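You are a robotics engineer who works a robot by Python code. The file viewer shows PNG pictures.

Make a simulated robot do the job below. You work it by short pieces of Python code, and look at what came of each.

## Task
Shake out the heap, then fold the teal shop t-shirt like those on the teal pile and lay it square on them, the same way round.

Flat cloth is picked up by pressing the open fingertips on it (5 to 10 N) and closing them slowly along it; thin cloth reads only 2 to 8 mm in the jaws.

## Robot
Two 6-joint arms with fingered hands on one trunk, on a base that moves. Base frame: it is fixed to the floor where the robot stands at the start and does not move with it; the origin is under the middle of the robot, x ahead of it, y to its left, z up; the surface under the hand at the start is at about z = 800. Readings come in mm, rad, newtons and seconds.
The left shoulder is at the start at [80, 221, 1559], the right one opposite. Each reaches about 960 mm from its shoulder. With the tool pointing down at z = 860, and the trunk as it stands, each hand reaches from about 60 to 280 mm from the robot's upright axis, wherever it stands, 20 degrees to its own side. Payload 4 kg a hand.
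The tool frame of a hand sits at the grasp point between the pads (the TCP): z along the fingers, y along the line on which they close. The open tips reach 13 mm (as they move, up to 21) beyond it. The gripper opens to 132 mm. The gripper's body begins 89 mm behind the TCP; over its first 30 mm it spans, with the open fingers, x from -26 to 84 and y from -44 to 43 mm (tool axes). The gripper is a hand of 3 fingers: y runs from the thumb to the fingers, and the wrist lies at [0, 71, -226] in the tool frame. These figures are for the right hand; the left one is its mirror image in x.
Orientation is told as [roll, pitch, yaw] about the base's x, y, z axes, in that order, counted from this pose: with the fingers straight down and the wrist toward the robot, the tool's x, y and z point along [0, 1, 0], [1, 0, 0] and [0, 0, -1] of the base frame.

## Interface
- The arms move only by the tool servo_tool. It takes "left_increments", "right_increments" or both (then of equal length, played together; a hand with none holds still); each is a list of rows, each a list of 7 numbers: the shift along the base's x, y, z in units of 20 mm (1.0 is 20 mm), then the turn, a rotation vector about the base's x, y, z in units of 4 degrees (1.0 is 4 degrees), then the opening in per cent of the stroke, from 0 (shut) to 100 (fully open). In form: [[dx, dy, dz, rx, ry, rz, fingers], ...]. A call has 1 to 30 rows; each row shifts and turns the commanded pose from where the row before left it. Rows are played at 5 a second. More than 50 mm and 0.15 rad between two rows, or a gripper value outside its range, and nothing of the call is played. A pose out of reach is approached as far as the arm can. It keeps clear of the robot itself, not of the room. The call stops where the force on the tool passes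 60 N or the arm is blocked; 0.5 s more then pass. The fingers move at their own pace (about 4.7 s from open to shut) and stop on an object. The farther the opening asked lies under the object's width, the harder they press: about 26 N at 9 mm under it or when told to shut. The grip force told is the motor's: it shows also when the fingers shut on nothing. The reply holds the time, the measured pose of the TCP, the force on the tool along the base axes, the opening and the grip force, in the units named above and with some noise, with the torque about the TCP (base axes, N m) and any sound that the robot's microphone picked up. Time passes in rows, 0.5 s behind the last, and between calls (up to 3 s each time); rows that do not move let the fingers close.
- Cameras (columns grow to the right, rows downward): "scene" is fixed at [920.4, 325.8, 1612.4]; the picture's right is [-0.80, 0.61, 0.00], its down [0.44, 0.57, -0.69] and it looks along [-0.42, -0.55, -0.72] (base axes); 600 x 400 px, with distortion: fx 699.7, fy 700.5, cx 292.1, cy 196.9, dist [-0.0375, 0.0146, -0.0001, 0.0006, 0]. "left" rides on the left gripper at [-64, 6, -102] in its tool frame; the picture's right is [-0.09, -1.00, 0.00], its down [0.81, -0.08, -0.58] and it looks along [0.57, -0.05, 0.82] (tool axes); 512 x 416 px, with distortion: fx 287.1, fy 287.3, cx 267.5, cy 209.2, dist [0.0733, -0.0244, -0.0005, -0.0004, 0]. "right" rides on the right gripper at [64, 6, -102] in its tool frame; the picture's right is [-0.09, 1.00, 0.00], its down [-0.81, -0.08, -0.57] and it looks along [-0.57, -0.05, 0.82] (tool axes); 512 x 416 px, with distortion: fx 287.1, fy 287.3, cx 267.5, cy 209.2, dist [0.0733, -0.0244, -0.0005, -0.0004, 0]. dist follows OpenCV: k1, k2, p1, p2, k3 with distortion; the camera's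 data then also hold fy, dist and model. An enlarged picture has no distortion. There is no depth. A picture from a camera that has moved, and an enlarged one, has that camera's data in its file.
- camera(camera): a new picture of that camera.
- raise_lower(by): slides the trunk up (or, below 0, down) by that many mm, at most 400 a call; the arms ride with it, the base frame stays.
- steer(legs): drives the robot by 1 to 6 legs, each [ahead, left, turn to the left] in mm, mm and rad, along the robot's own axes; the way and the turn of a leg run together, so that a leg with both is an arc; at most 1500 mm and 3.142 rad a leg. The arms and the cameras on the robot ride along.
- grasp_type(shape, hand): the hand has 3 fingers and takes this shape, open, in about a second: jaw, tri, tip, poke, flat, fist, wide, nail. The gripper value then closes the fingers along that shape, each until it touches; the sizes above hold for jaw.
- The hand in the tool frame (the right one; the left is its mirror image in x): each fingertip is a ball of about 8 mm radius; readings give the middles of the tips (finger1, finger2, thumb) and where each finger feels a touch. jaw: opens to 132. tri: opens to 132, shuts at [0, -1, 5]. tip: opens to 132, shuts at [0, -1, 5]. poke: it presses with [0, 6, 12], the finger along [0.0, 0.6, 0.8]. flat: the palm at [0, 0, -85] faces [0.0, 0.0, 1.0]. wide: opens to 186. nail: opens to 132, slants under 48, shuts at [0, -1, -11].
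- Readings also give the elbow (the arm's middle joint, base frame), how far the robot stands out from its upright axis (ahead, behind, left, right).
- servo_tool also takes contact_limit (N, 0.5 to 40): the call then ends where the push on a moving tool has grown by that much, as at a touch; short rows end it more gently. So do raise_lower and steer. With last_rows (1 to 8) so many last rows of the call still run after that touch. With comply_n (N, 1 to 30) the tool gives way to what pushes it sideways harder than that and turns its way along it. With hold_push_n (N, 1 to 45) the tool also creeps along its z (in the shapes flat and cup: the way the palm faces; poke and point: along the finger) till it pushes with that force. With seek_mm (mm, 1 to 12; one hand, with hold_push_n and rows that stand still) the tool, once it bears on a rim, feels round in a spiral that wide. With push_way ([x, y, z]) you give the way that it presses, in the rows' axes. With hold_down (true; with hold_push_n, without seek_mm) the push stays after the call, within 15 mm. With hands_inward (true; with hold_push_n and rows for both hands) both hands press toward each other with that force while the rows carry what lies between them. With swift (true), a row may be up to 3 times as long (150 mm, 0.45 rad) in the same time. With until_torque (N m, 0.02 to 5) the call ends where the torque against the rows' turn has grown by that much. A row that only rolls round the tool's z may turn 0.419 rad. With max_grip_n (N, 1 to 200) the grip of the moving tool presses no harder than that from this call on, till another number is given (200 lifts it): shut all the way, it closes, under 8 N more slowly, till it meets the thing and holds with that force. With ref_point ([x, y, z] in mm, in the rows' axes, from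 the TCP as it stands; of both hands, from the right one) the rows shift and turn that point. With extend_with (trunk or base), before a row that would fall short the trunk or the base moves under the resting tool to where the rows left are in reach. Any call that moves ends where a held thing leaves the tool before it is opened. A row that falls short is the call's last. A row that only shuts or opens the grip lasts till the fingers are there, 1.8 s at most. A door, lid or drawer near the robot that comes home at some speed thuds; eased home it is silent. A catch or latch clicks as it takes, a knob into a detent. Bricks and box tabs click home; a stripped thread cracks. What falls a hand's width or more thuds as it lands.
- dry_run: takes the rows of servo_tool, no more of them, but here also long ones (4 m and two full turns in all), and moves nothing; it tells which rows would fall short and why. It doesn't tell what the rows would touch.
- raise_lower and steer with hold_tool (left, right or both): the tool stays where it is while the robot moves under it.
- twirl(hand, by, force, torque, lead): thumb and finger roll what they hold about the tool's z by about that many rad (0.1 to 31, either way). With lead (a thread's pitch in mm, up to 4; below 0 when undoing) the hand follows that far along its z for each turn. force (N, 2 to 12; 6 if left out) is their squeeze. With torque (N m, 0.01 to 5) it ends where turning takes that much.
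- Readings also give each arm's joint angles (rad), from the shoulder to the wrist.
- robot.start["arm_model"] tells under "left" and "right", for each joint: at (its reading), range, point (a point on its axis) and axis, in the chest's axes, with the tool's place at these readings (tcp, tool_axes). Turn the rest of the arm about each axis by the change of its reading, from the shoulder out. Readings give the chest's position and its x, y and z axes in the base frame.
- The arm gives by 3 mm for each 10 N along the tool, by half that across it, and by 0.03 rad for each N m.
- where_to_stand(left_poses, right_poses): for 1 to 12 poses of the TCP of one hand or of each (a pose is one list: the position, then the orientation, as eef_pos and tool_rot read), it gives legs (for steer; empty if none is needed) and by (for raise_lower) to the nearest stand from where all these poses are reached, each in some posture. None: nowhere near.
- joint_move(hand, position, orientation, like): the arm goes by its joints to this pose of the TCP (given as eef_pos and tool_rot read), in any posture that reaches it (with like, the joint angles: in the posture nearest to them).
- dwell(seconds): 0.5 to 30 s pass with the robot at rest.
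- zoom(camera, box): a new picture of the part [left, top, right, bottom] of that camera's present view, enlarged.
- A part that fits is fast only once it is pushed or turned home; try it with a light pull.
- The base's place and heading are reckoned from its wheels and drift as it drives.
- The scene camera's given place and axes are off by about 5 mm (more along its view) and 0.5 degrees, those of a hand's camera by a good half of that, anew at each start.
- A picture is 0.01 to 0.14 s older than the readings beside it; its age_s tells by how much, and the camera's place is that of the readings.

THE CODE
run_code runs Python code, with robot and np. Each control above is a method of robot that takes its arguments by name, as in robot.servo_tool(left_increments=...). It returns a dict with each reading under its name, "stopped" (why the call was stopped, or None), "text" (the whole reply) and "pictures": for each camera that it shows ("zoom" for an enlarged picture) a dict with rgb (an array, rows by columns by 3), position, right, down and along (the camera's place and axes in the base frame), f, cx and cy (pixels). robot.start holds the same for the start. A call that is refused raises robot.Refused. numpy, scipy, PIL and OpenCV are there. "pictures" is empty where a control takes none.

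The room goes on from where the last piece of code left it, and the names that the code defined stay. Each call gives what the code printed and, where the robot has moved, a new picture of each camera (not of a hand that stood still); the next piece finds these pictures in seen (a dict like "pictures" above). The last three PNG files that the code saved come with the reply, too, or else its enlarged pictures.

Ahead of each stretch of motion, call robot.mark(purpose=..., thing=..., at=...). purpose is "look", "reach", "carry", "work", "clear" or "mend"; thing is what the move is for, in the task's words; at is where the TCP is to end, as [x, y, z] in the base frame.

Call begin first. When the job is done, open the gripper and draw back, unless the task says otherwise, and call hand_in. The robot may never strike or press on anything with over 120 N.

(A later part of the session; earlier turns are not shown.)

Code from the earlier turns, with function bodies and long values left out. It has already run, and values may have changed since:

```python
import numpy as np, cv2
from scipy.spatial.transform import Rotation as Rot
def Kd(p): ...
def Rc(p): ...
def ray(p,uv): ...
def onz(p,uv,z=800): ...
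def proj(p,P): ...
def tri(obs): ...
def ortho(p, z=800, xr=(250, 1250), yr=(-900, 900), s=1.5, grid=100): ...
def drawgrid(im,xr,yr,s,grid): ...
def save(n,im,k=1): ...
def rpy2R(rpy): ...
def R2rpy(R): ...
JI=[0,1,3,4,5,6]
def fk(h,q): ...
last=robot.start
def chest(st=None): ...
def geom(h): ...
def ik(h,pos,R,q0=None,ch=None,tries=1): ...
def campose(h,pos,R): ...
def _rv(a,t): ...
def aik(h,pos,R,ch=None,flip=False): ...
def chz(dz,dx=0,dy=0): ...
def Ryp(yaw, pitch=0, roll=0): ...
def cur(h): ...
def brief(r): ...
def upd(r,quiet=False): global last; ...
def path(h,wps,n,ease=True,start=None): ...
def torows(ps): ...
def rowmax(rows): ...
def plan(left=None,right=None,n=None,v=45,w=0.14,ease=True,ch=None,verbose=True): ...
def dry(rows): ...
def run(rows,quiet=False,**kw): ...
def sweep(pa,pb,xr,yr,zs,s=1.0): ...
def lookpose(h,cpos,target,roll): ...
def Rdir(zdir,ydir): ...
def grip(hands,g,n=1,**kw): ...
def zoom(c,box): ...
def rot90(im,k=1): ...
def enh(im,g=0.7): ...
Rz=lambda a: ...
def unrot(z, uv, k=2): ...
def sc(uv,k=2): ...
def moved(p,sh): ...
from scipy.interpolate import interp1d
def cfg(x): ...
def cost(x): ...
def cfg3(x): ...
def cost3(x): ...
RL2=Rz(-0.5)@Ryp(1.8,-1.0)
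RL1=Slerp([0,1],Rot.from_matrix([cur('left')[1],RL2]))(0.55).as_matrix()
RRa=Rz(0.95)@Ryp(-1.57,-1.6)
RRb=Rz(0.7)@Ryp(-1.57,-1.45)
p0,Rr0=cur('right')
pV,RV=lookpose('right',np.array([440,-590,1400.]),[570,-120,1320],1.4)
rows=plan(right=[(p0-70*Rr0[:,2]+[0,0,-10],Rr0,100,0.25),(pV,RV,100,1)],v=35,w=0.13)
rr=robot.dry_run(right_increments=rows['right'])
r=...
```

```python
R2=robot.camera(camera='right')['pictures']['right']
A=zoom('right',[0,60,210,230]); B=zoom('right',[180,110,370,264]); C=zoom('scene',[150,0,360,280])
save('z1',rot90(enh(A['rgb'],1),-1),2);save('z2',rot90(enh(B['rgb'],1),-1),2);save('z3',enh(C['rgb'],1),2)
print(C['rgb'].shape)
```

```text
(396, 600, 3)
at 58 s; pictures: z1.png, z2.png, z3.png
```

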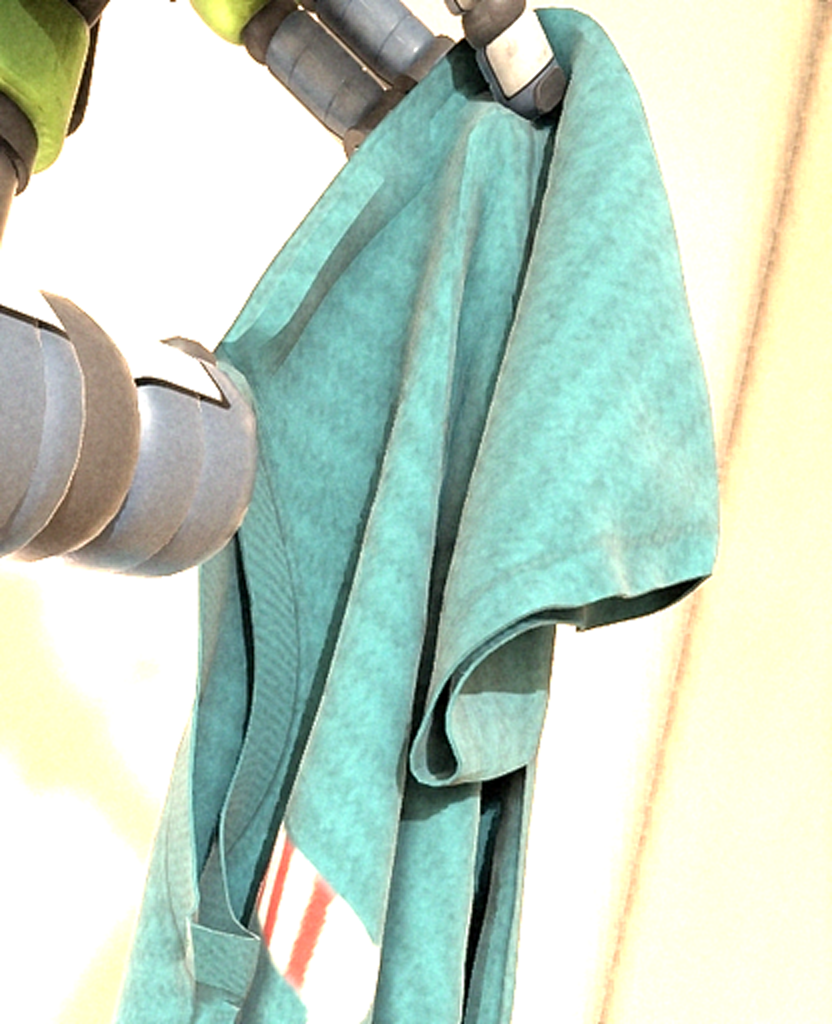

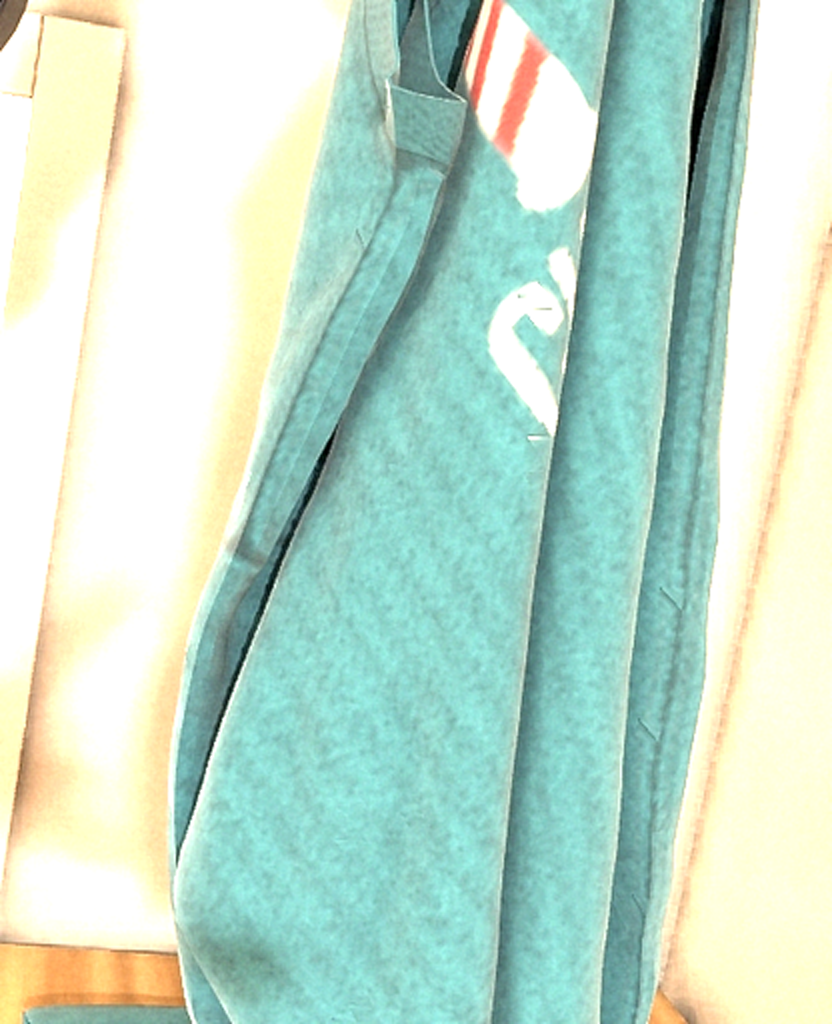

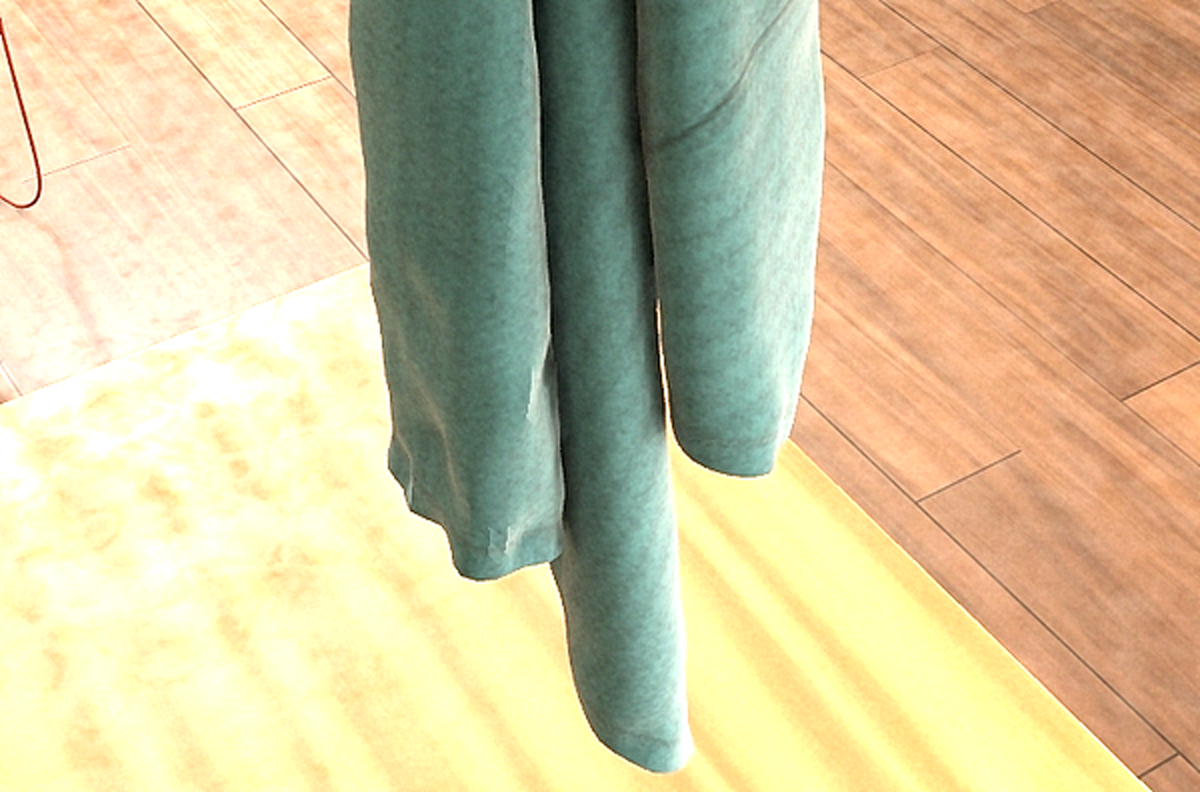

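```python
def unrotm(z,uv,k=2):  # pixel in rot90(-1)-and-scaled picture -> pixel of the zoom
    Hh=z['rgb'].shape[0]; u,v=(uv[0]+0.5)/k-0.5,(uv[1]+0.5)/k-0.5
    return (v,Hh-1-u)
for nme,z_,uv in(('shoulder2',B,(238,555)),('coltip2',B,(388,82)),('coltip1',A,(220,350)),('pinch',A,(530,110))):
    v=ray(z_,unrotm(z_,uv))[0]; o_=z_['position']
    print(nme,[(o_+v*((y-o_[1])/v[1])).round().tolist() for y in(-120,-160,-200,-240)])
for zt in(1300,1200):
  for az in(50,65,80):
    for el in(0,-20,-35):
        z=np.array([np.cos(np.radians(az))*np.cos(np.radians(el)),np.sin(np.radians(az))*np.cos(np.radians(el)),np.sin(np.radians(el))])
        out_=[]
        for tw in(-0.6,-0.3,0,0.3,0.6):
            R=_rv(z,tw)@Rdir(z,np.cross([0,0,1],z)); m,q=aik('right',[540,-190,zt],R); out_.append((tw,round(float(m),2),round(float(q[6]),2)))
        print(zt,az,el,out_)
```

```text
shoulder2 [[557.0, -120.0, 1291.0], [547.0, -160.0, 1300.0], [537.0, -200.0, 1309.0], [527.0, -240.0, 1319.0]]
coltip2 [[579.0, -120.0, 1443.0], [567.0, -160.0, 1439.0], [555.0, -200.0, 1436.0], [543.0, -240.0, 1432.0]]
coltip1 [[557.0, -120.0, 1613.0], [547.0, -160.0, 1595.0], [537.0, -200.0, 1577.0], [528.0, -240.0, 1559.0]]
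pinch [[643.0, -120.0, 1706.0], [626.0, -160.0, 1680.0], [609.0, -200.0, 1654.0], [591.0, -240.0, 1628.0]]
1300 50 0 [(-0.6, 0.3, 2.71), (-0.3, 0.06, -2.94), (0, 0.32, -2.37), (0.3, 0.28, -1.96), (0.6, 0.27, -1.66)]
1300 50 -20 [(-0.6, -0.05, -3.05), (-0.3, 0.22, -2.57), (0, 0.18, -2.18), (0.3, 0.16, -1.87), (0.6, 0.17, -1.61)]
1300 50 -35 [(-0.6, 0.13, -2.87), (-0.3, 0.15, -2.49), (0, 0.14, -2.18), (0.3, 0.14, -1.91), (0.6, 0.16, -1.67)]
1300 65 0 [(-0.6, 0.19, 2.81), (-0.3, -0.01, -3.01), (0, 0.44, -2.57), (0.3, 0.43, -2.19), (0.6, 0.42, -1.88)]
1300 65 -20 [(-0.6, -0.09, 3.09), (-0.3, 0.21, -2.79), (0, 0.32, -2.42), (0.3, 0.3, -2.1), (0.6, 0.3, -1.83)]
1300 65 -35 [(-0.6, -0.06, -3.06), (-0.3, 0.28, -2.72), (0, 0.25, -2.4), (0.3, 0.25, -2.12), (0.6, 0.17, -1.87)]
1300 80 0 [(-0.6, 0.14, 2.86), (-0.3, -0.04, -3.04), (0, 0.34, -2.67), (0.3, 0.6, -2.33), (0.6, 0.5, -2.03)]
1300 80 -20 [(-0.6, -0.01, 3.01), (-0.3, 0.08, -2.92), (0, 0.41, -2.59), (0.3, 0.47, -2.29), (0.6, 0.3, -2.02)]
1300 80 -35 [(-0.6, -0.09, 3.09), (-0.3, 0.12, -2.88), (0, 0.41, -2.58), (0.3, 0.31, -2.31), (0.6, 0.14, -2.07)]
1200 50 0 [(-0.6, 0.72, 2.24), (-0.3, 0.24, 2.76), (0, 0.15, -2.85), (0.3, 0.52, -2.29), (0.6, 0.49, -1.9)]
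1200 50 -20 [(-0.6, 0.21, 2.79), (-0.3, 0.08, -2.92), (0, 0.38, -2.4), (0.3, 0.35, -2.02), (0.6, 0.34, -1.72)]
1200 50 -35 [(-0.6, -0.12, 3.13), (-0.3, 0.32, -2.68), (0, 0.3, -2.28), (0.3, 0.29, -1.96), (0.6, 0.3, -1.7)]
1200 65 0 [(-0.6, 0.54, 2.47), (-0.3, 0.11, 2.89), (0, 0.07, -2.93), (0.3, 0.51, -2.49), (0.6, 0.63, -2.14)]
1200 65 -20 [(-0.6, 0.26, 2.74), (-0.3, -0.12, -3.12), (0, 0.31, -2.69), (0.3, 0.48, -2.32), (0.6, 0.47, -2.0)]
1200 65 -35 [(-0.6, 0.08, 2.92), (-0.3, 0.04, -2.97), (0, 0.41, -2.59), (0.3, 0.39, -2.26), (0.6, 0.39, -1.98)]
1200 80 0 [(-0.6, 0.43, 2.57), (-0.3, 0.07, 2.93), (0, 0.03, -2.97), (0.3, 0.39, -2.61), (0.6, 0.63, -2.29)]
1200 80 -20 [(-0.6, 0.29, 2.71), (-0.3, -0.06, 3.07), (0, 0.14, -2.86), (0.3, 0.48, -2.52), (0.6, 0.5, -2.22)]
1200 80 -35 [(-0.6, 0.19, 2.81), (-0.3, -0.14, -3.14), (0, 0.2, -2.8), (0.3, 0.51, -2.49), (0.6, 0.39, -2.21)]
at 58 s; pictures: none, as the robot has not moved
```

```python
def azel(az,el): return np.array([np.cos(np.radians(az))*np.cos(np.radians(el)),np.sin(np.radians(az))*np.cos(np.radians(el)),np.sin(np.radians(el))])
z=azel(72,3); RG=_rv(z,-0.6)@Rdir(z,np.cross([0,0,1],z))
S2=np.array([540,-185,1305.])
print([aik('right',S2-b*z,RG)[0].round(2) for b in(-30,0,60,130)],RG.round(2))
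rows=plan(right=[(S2-125*z,RG,60)],v=30,w=0.12)
rr=robot.dry_run(right_increments=rows['right']); print(rr['text'])
if 'every row' in rr['text']:
    robot.mark(purpose='reach',thing="the t-shirt's second shoulder",at=[float(x) for x in S2])
    r=run(rows)
```

```text
[np.float64(0.21), np.float64(0.19), np.float64(0.15), np.float64(0.12)] [[ 0.55 -0.78  0.31]
 [-0.13  0.28  0.95]
 [-0.82 -0.56  0.05]]
right n 14 max [16.09  0.12] min margin 0.12 at 13 end 0.12
every row is in reach
right fingertips at the last pose, as now bent (base frame): [[452.0, -279.0, 1247.0], [439.0, -276.0, 1267.0], [561.0, -321.0, 1342.0]]
t 62.5 stopped None
  left [624.9, -140.1, 1699.7] [-0.986, 0.187, 1.195] F [2.8, 0.4, -1.8] w 0.0 gf 25.9
  right [501.6, -303.2, 1299.5] [-1.635, 0.6, 2.794] F [-0.8, -3.9, 3.5] w 78.9 gf 0.0
  base [-2.1, -1.0, -0.002] chest [4.3, -2.2, 1558.6]
   right joints allow a turn about the tool's z of: [0.0, -1.396]
at 63 s; pictures: scene, right
```

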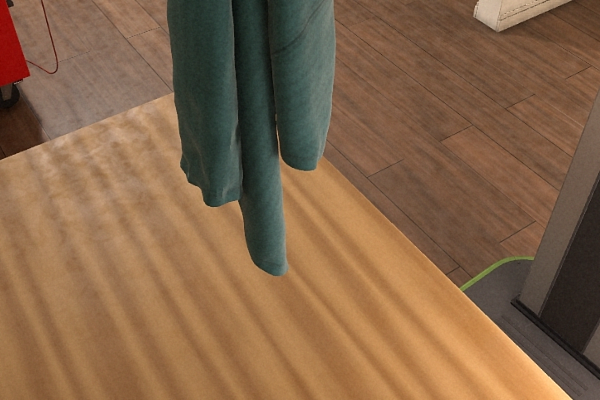

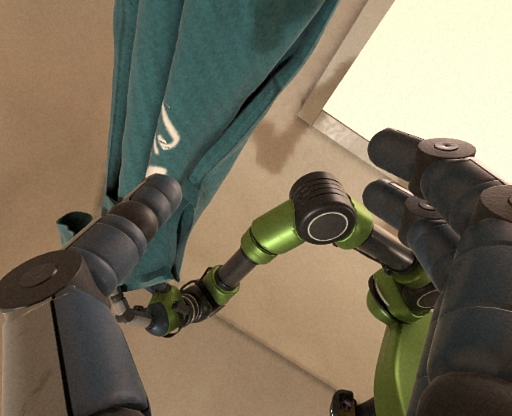

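```python
D=zoom('right',[110,20,340,207]); save('z1',rot90(enh(D['rgb'],1),2),2)
def rot2(z,uv,k=2):
    Hh,W=z['rgb'].shape[:2]; return (W-1-((uv[0]+0.5)/k-0.5),Hh-1-((uv[1]+0.5)/k-0.5))
im=enh(D['rgb'],1).copy()
for uv0 in((238,555),(178,870),(555,435)):
    v=ray(B,unrotm(B,uv0))[0]; o_=B['position']
    for y in range(-260,-60,20):
        X=o_+v*((y-o_[1])/v[1]); uv=proj(D,X)[0]; cv2.circle(im,tuple(int(round(a)) for a in uv),1 if y%100 else 2,(255,0,0),-1)
save('z2',rot90(im,2),2)
```

```text
at 63 s; pictures: z1.png, z2.png
```

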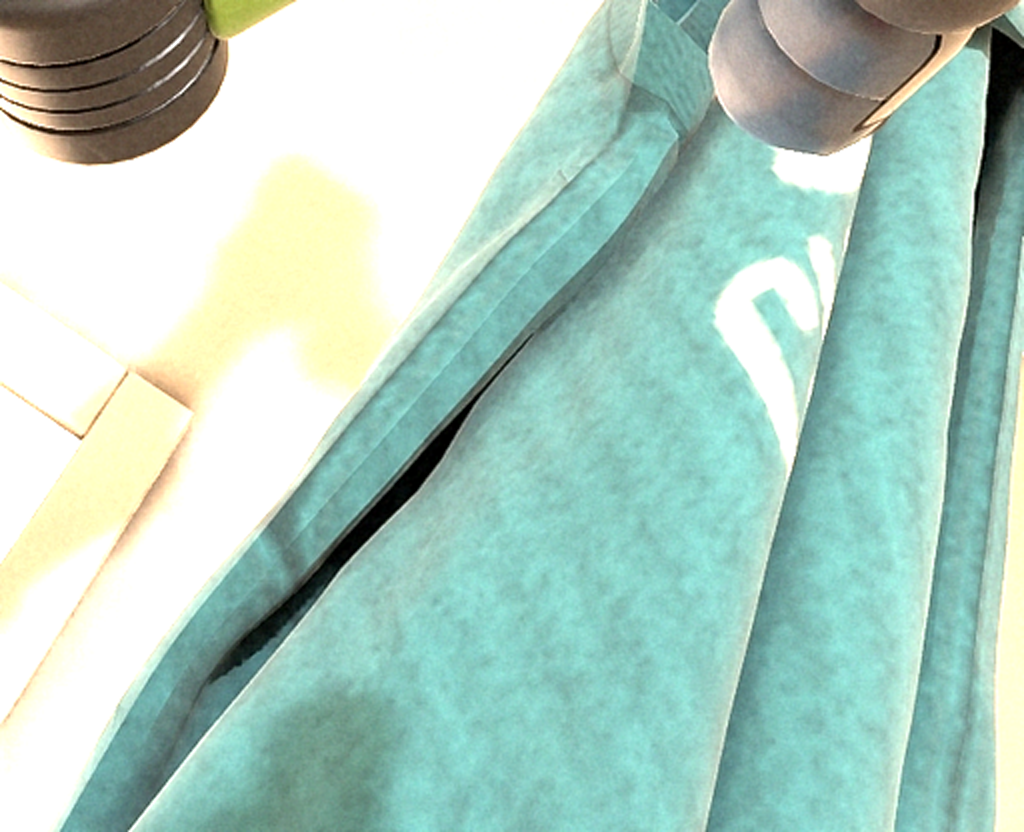

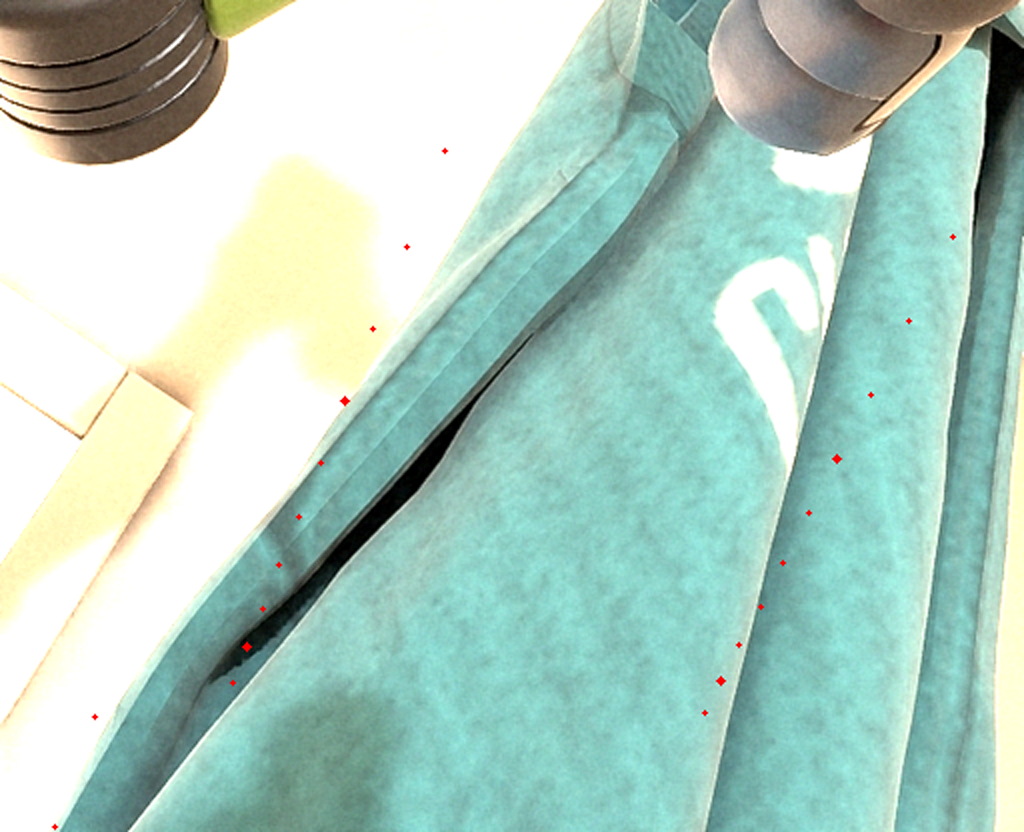

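```python
for nme,a,b in(('sh2',(235,552),(270,533)),('sh2 front',(262,560),(298,565)),('coltip2',(388,82),(648,-5)),('colseam',(397,150),(632,87)),('colseam f',(447,170),(680,135)),('C end',(553,433),(793,468)),('C corner',(490,325),(717,315)),('tick',(360,237),(565,176))):
    X,e=tri([(B,unrotm(B,a)),(D,rot2(D,b))]); print(nme,X.round(),e)
D2=zoom('right',[110,20,340,207])
D3=zoom('right',[170,0,340,138]); save('z1',rot90(enh(D2['rgb'],1),2),2); save('z2',rot90(enh(D3['rgb'],1),2),2)
C2=zoom('scene',[150,0,360,280]); save('z3',cv2.addWeighted(enh(C['rgb'],1),0.5,enh(C2['rgb'],1),0.5,0),2)
```

```text
sh2 [ 548. -148. 1298.] [array([0. , 2.4]), array([-3.5, -1.5])]
sh2 front [ 556. -147. 1296.] [array([-0.1,  3.2]), array([-4.7, -2.1])]
coltip2 [ 559. -178. 1437.] [array([-0.5,  5. ]), array([-5.5, -2.1])]
colseam [ 568. -167. 1421.] [array([-0.6,  4.9]), array([-5.6, -2.2])]
colseam f [ 583. -166. 1418.] [array([-0.8,  5.3]), array([-6.3, -2.6])]
C end [ 621. -189. 1352.] [array([-1.3,  4.3]), array([-6.5, -3.7])]
C corner [ 602. -175. 1378.] [array([-0.8,  3.7]), array([-5. , -2.4])]
tick [ 565. -159. 1396.] [array([-0.4,  3.7]), array([-4.4, -1.8])]
at 63 s; pictures: z1.png, z2.png, z3.png
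```

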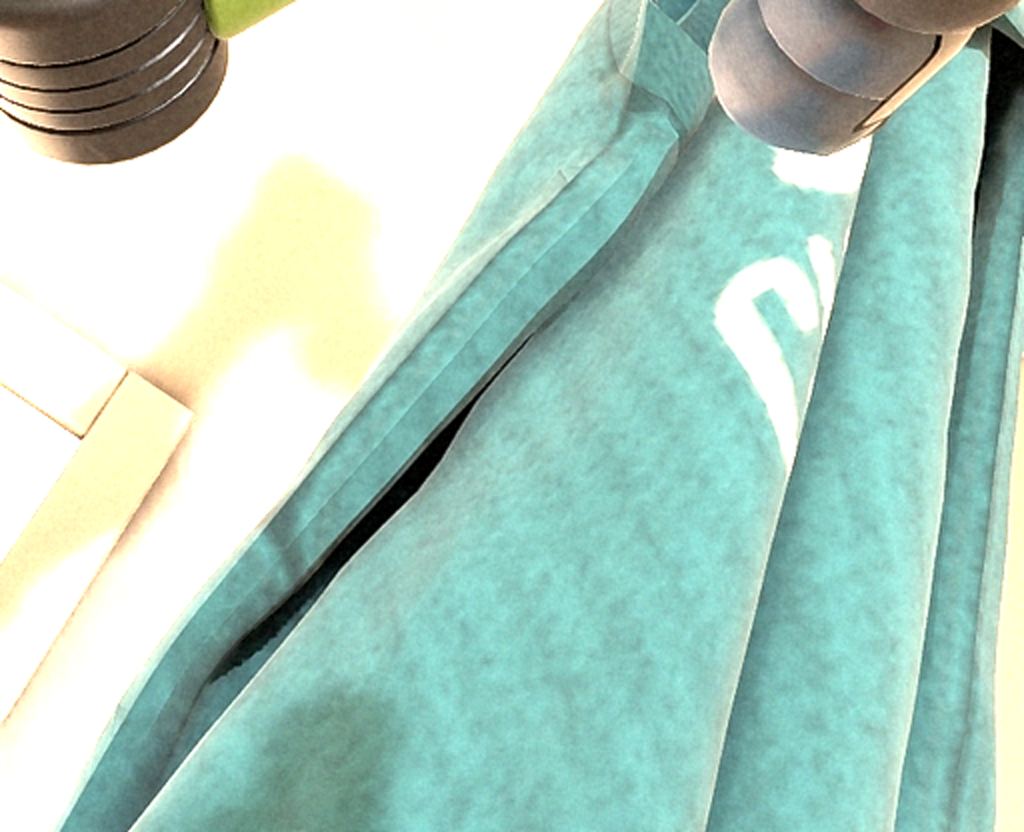

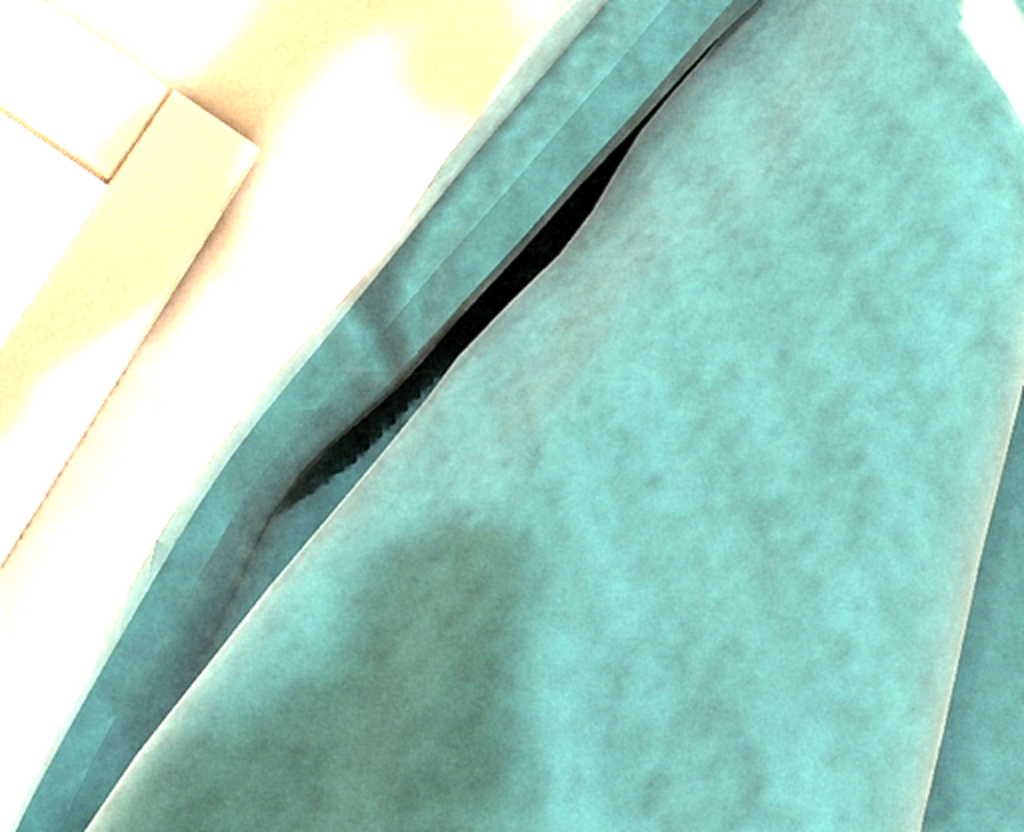

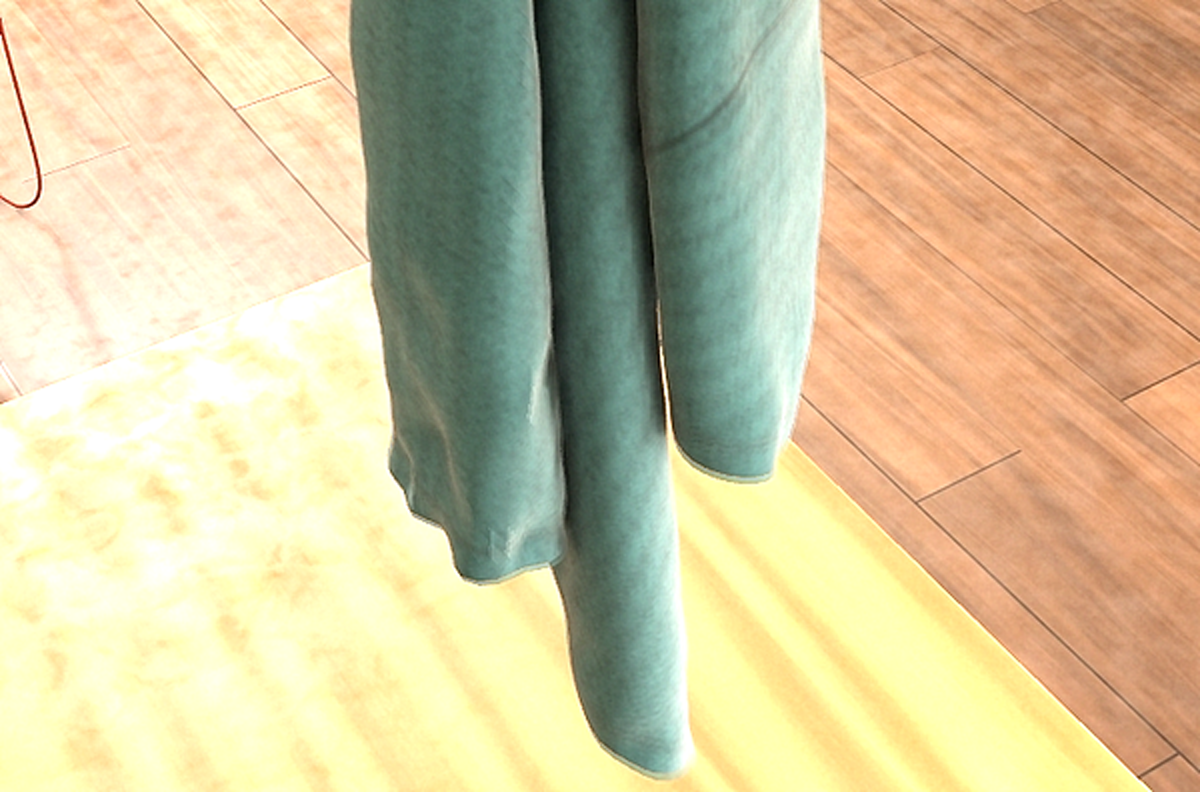

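```python
print(last['right_fingertips'])
z=azel(60,3); RG=_rv(z,-0.62)@Rdir(z,np.cross([0,0,1],z))
th=np.array([0,-35,12.])
T0=np.array([535,-195,1304.])
p=T0-RG@th; print(p,aik('right',p,RG),aik('right',p+[30,60,0],RG)[0])
rows=plan(right=[(p,RG,40)],v=22,w=0.1)
rr=robot.dry_run(right_increments=rows['right']); print(rr['text'])
if 'every row' in rr['text']:
    r=run(rows); print(r['right_fingertips'])
    E=zoom('right',[130,40,380,243]); save('z1',rot90(enh(E['rgb'],1),2),2)
```

```text
[[12.0, 48.3, 5.3], [-12.0, 47.6, 4.6], [0.7, -47.9, 3.5]]
[ 504.87100116 -190.2134648  1283.063608  ] (np.float64(0.36755665918549996), array([ 0.46182115, -0.22152919,  0.        ,  2.03614078,  1.92498501,
       -0.86143405,  2.63441334])) 0.4759911650895332
right n 7 max [21.76  0.04] min margin 0.12 at 0 end 0.37
every row is in reach
right fingertips at the last pose, as now bent (base frame): [[482.0, -168.0, 1246.0], [468.0, -162.0, 1265.0], [540.0, -208.0, 1311.0]]
t 64.6 stopped None
  left [625.0, -139.9, 1699.7] [-0.986, 0.187, 1.195] F [2.2, 0.5, -1.5] w 0.0 gf 25.6
  right [504.6, -190.3, 1282.8] [-1.634, 0.62, 2.58] F [0.1, -3.5, 3.6] w 51.8 gf 0.1
  base [-2.1, -1.0, -0.002] chest [3.8, -1.6, 1558.6]
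   right joints allow a turn about the tool's z of: [0.175, -1.92]
[[11.8, 34.5, 5.4], [-12.3, 34.0, 6.3], [0.0, -35.2, 3.2]]
at 65 s; pictures: scene, right, z1.png
```

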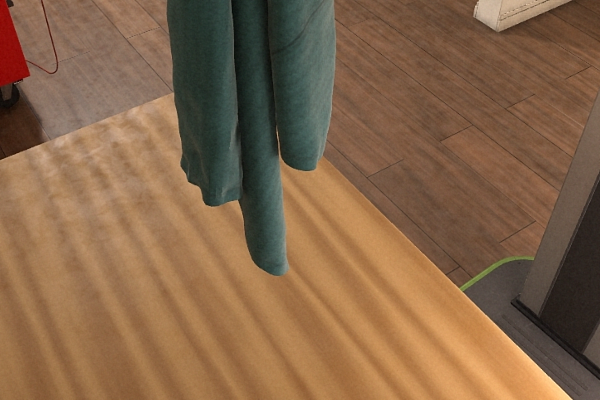

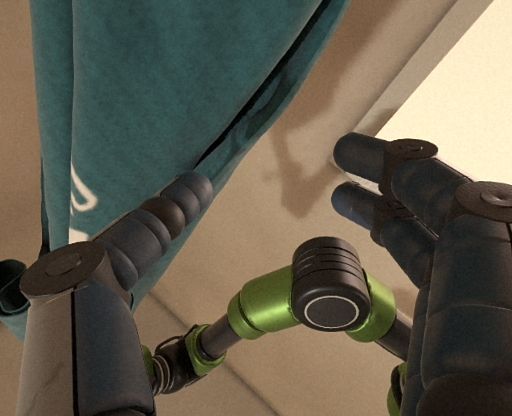

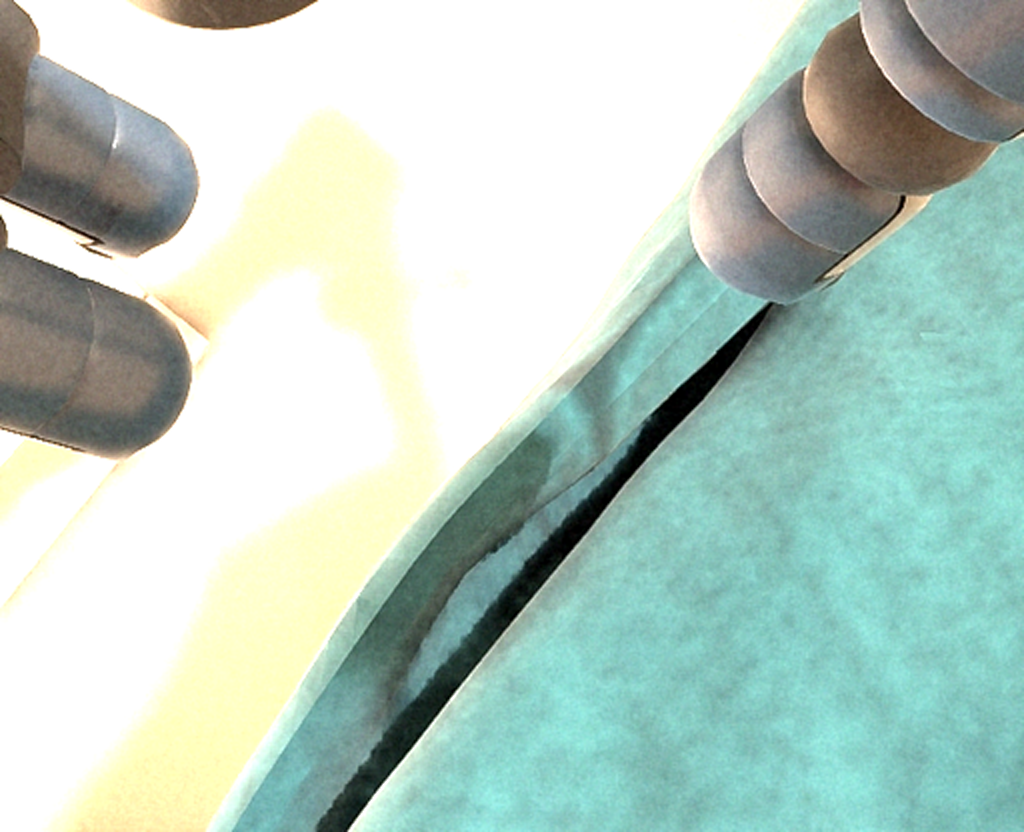

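```python
for nme,a,b in(('sh2',(268,530),(572,388)),('sh2 front',(298,565),(602,450)),('crev top',(535,335),(775,303)),('kink1',(420,490),(700,400)),('kink2',(340,570),(622,487)),('sleeve pt',(118,705),(358,600))):
    X,e=tri([(D,rot2(D,a)),(E,rot2(E,b))]); print(nme,X.round(),e)
rd=np.array([(535,335),(470,410),(420,490),(340,570),(240,690),(130,830)],float)
re=np.array([(775,303),(700,400),(622,487),(540,590),(450,700),(350,830)],float)
ree=interp1d(np.arange(len(re)),re,axis=0)(np.linspace(0,len(re)-1,200))
for b_ in rd[1:]:
    es=[tri([(D,rot2(D,b_)),(E,rot2(E,x))]) for x in ree]
    er=np.array([np.linalg.norm(e[1][1]) for e in es]); i=int(np.argmin(er)); print(b_,ree[i].round(),es[i][0].round(),er[i].round(1),er[max(i-15,0)].round(1))
pr_,Rr_=cur('right'); print([ (pr_+Rr_@np.array(t)).round() for t in last['right_fingertips']], E['position'])
```

```text
sh2 [ 546. -143. 1299.] [array([0.6, 1.8]), array([-0.6, -2.3])]
sh2 front [ 556. -139. 1297.] [array([-0.1, -0.6]), array([0.2, 0.9])]
crev top [ 599.  -81. 1390.] [array([ -3.2, -14.3]), array([ 2.1, 16.4])]
kink1 [ 577. -117. 1330.] [array([-0.9, -3.9]), array([0.9, 4.8])]
kink2 [ 568. -124. 1304.] [array([-0.7, -4.9]), array([0.7, 6.1])]
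sleeve pt [ 540. -127. 1261.] [array([0.1, 1.1]), array([-0. , -1.3])]
[470. 410.] [775. 303.] [ 576. -129. 1348.] 3.1 3.1
[420. 490.] [718. 376.] [ 573. -130. 1327.] 0.1 7.7
[340. 570.] [647. 459.] [ 564. -138. 1302.] 0.2 6.8
[240. 690.] [534. 597.] [ 557. -140. 1273.] 0.1 9.4
[130. 830.] [395. 771.] [ 552. -140. 1245.] 0.0 13.4
[array([ 490., -174., 1253.]), array([ 478., -167., 1273.]), array([ 530., -203., 1303.])] [ 483.9 -291.5 1222.5]
at 65 s; pictures: none, as the robot has not moved
```

```python
th=np.array([0,-35.2,3.5])
W=[np.array([553,-160,1306.]),np.array([561,-143,1308.]),np.array([569,-131,1309.])]
rows=plan(right=[(w-RG@th,RG,40) for w in W],n=9)
r=run(rows)
E2=zoom('right',[110,70,330,249]); save('z1',rot90(enh(E2['rgb'],0.9),2),2)
```

```text
right n 9 max [11.79  0.  ] min margin 0.37 at 0 end 0.47
t 67.2 stopped None
  left [624.8, -139.8, 1699.8] [-0.986, 0.187, 1.195] F [2.5, 0.6, -1.5] w 0.0 gf 25.8
  right [543.0, -119.0, 1288.9] [-1.634, 0.621, 2.58] F [-0.5, -3.1, 3.0] w 51.8 gf 0.0
  base [-2.1, -1.0, -0.002] chest [3.9, -1.4, 1558.6]
   right joints allow a turn about the tool's z of: [0.175, -2.618]
at 67 s; pictures: scene, right, z1.png
```

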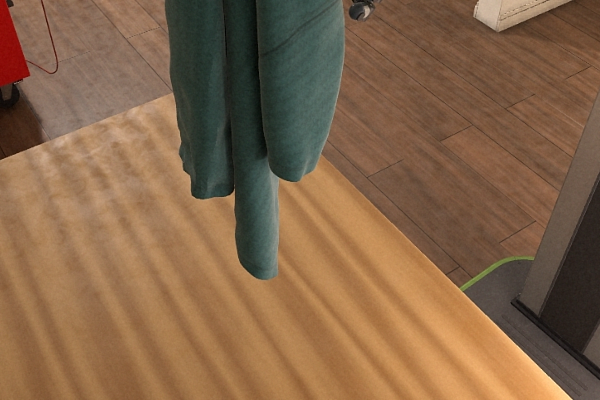

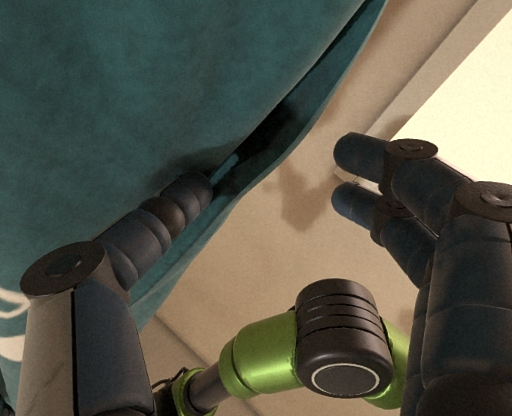

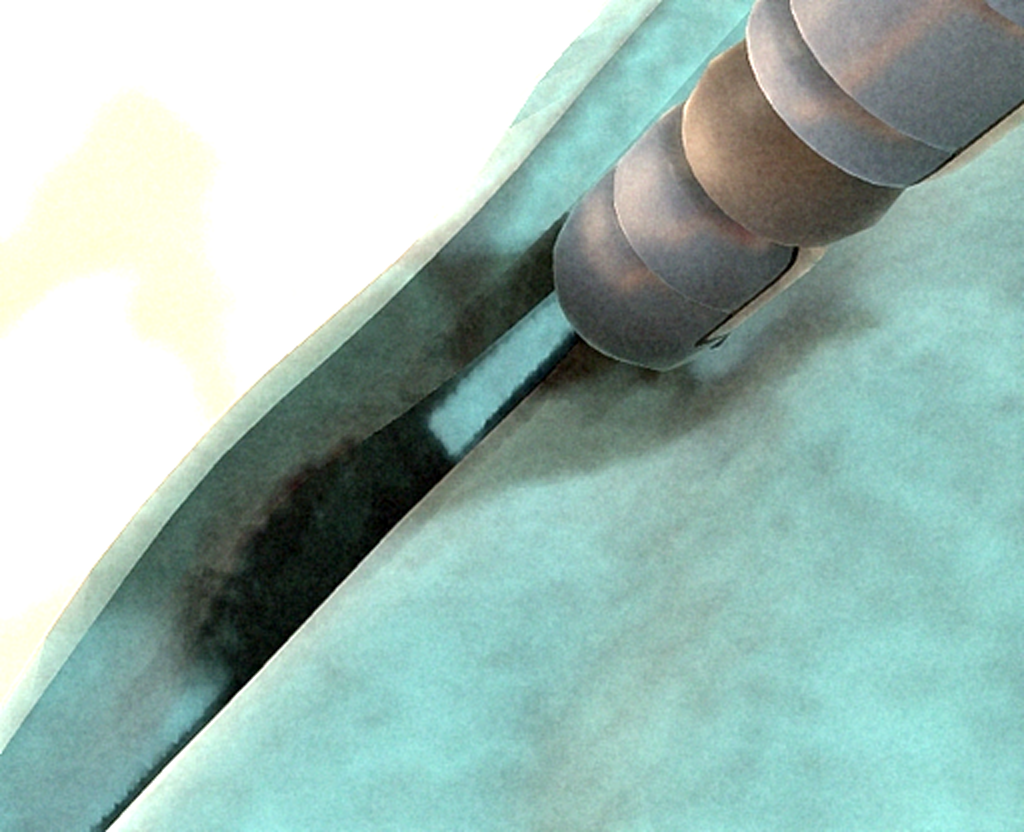

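```python
pr_,Rr_=cur('right')
for uv in((425,255),(465,360),(45,640)):
    v=ray(E2,rot2(E2,uv))[0]; o_=E2['position']
    print(uv,[(o_+v*((zt-o_[2])/v[2])).round().tolist() for zt in(1260,1297,1300,1303)])
print([ (pr_+Rr_@np.array(t)).round() for t in last['right_fingertips']])
C3=zoom('scene',[150,0,400,200]); save('z1',enh(C3['rgb'],1),2)
```

```text
(425, 255) [[537.0, -174.0, 1260.0], [554.0, -120.0, 1297.0], [555.0, -116.0, 1300.0], [556.0, -111.0, 1303.0]]
(465, 360) [[542.0, -170.0, 1260.0], [566.0, -111.0, 1297.0], [568.0, -107.0, 1300.0], [570.0, -102.0, 1303.0]]
(45, 640) [[556.0, -72.0, 1260.0], [596.0, 102.0, 1297.0], [599.0, 116.0, 1300.0], [603.0, 130.0, 1303.0]]
[array([ 528., -102., 1260.]), array([ 516.,  -96., 1279.]), array([ 569., -131., 1310.])]
at 70 s; pictures: z1.png
```

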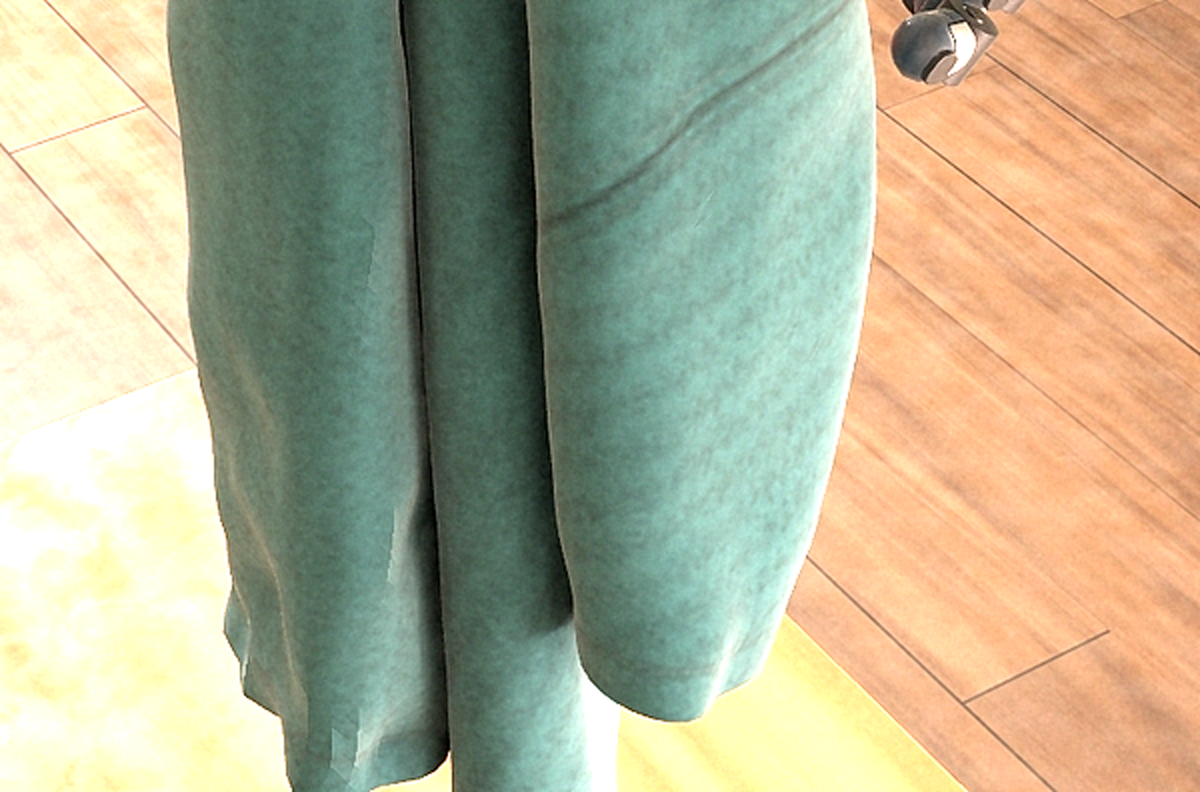

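```python
SC=robot.camera(camera='scene')['pictures']['scene']
for nme,uv in(('lowest',(264,279)),('hem2',(205,198)),('sleeve',(290,181))):
    v=ray(SC,uv)[0]; o_=SC['position']; print(nme,[(o_+v*((y-o_[1])/v[1])).round().tolist() for y in(-80,-120,-160)])
pl,Rl=cur('left'); pr_,Rr_=cur('right')
z=azel(62,0); RG=_rv(z,-0.45)@Rdir(z,np.cross([0,0,1],z))
rows=plan(left=[([690,-150,1610],Rl,0,0.3),([660,-150,1500],Rl,0,0.6),([470,-150,1450],Rl,0,1)],
          right=[(pr_+[-45,-80,-30],Rr_,50,0.3),([430,-290,1150],RG,60,0.6),([360,-320,1080],RG,70,1)],v=30,w=0.1)
rr=robot.dry_run(**{h+'_increments':rows[h] for h in rows}); print(rr['text'])
```

```text
lowest [[652.0, -80.0, 970.0], [626.0, -120.0, 907.0], [599.0, -160.0, 844.0]]
hem2 [[713.0, -80.0, 1143.0], [693.0, -120.0, 1097.0], [673.0, -160.0, 1050.0]]
sleeve [[615.0, -80.0, 1105.0], [584.0, -120.0, 1055.0], [554.0, -160.0, 1006.0]]
left n 24 max [29.27  0.  ] min margin 0.16 at 23 end 0.16
right n 24 max [27.91  0.03] min margin 0.35 at 22 end 0.35
every row is in reach
left fingertips at the last pose, as now bent (base frame): [[482.0, -149.0, 1457.0], [470.0, -146.0, 1436.0], [472.0, -155.0, 1449.0]]
right fingertips at the last pose, as now bent (base frame): [[340.0, -304.0, 1054.0], [331.0, -298.0, 1076.0], [390.0, -331.0, 1095.0]]
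at 70 s; pictures: scene
```

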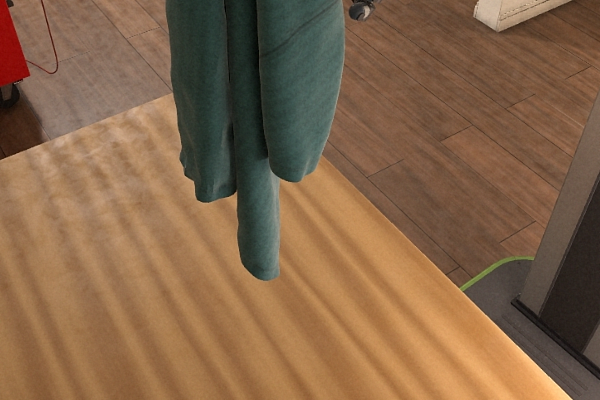

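```python
z=azel(65,-25); RG=_rv(z,-0.7)@Rdir(z,np.cross([0,0,1],z))
rows=plan(left=[([640,-145,1690],Rl,0,0.12),([735,-225,1520],Rl,0,0.45),([680,-195,1400],Rl,0,0.68),([500,-90,1330],Rl,0,1)],
          right=[(pr_+[-35,-75,-10],Rr_,50,0.14),([440,-310,1170],RG,70,0.6),([420,-340,1060],RG,80,1)],v=32,w=0.1)
rr=robot.dry_run(**{h+'_increments':rows[h] for h in rows}); print(rr['text'])
if 'every row' in rr['text']:
    robot.mark(purpose='work',thing='the t-shirt (lean it so that the second shoulder falls open)',at=[500,-90,1330])
    r=run(rows)
```

```text
left n 28 max [31.4  0. ] min margin 0.2 at 27 end 0.2
right n 28 max [24.57  0.04] min margin 0.3 at 7 end 0.4
every row is in reach
left fingertips at the last pose, as now bent (base frame): [[512.0, -89.0, 1337.0], [500.0, -86.0, 1316.0], [501.0, -96.0, 1329.0]]
right fingertips at the last pose, as now bent (base frame): [[400.0, -340.0, 1029.0], [389.0, -326.0, 1045.0], [450.0, -339.0, 1078.0]]
t 75.8 stopped None
  left [499.3, -90.3, 1330.9] [-0.986, 0.187, 1.195] F [3.0, -0.3, -1.6] w 0.0 gf 26.1
  right [420.4, -339.8, 1059.4] [-1.026, 0.621, 3.046] F [-0.1, -1.3, 3.4] w 106.8 gf 0.0
  base [-2.1, -1.0, -0.002] chest [2.6, -1.5, 1558.6]
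   left joints allow a turn about the tool's z of: [0.873, -1.047] | right joints allow a turn about the tool's z of: [0.698, -0.698]
at 76 s; pictures: scene, right, left
```

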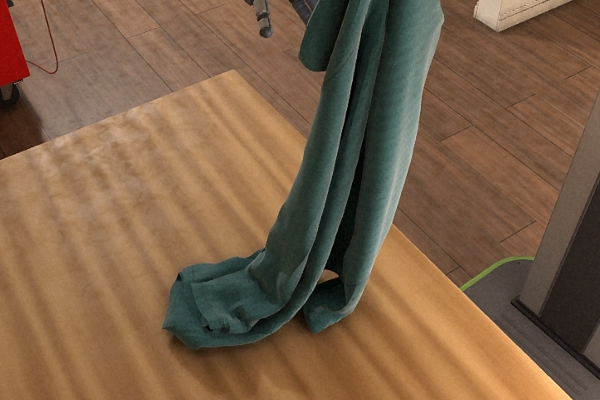

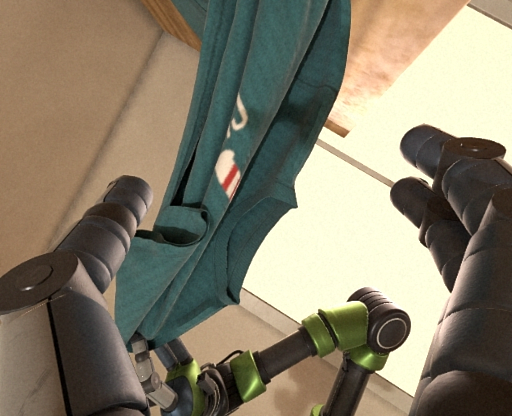

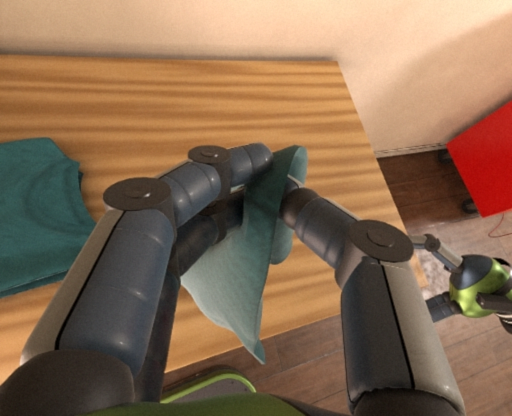

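```python
A=zoom('right',[190,0,440,230]); save('z1',rot90(enh(A['rgb'],0.9),2),2)
C=zoom('scene',[280,0,500,350]); save('z2',enh(C['rgb'],0.9),2)
C1=zoom('scene',[310,150,460,250]); save('z3',enh(C1['rgb'],0.9),2)
Lh=robot.camera(camera='left')['pictures']['left']
print(C['rgb'].shape)
```

```text
(396, 600, 3)
at 78 s; pictures: z1.png, z2.png, z3.png
```

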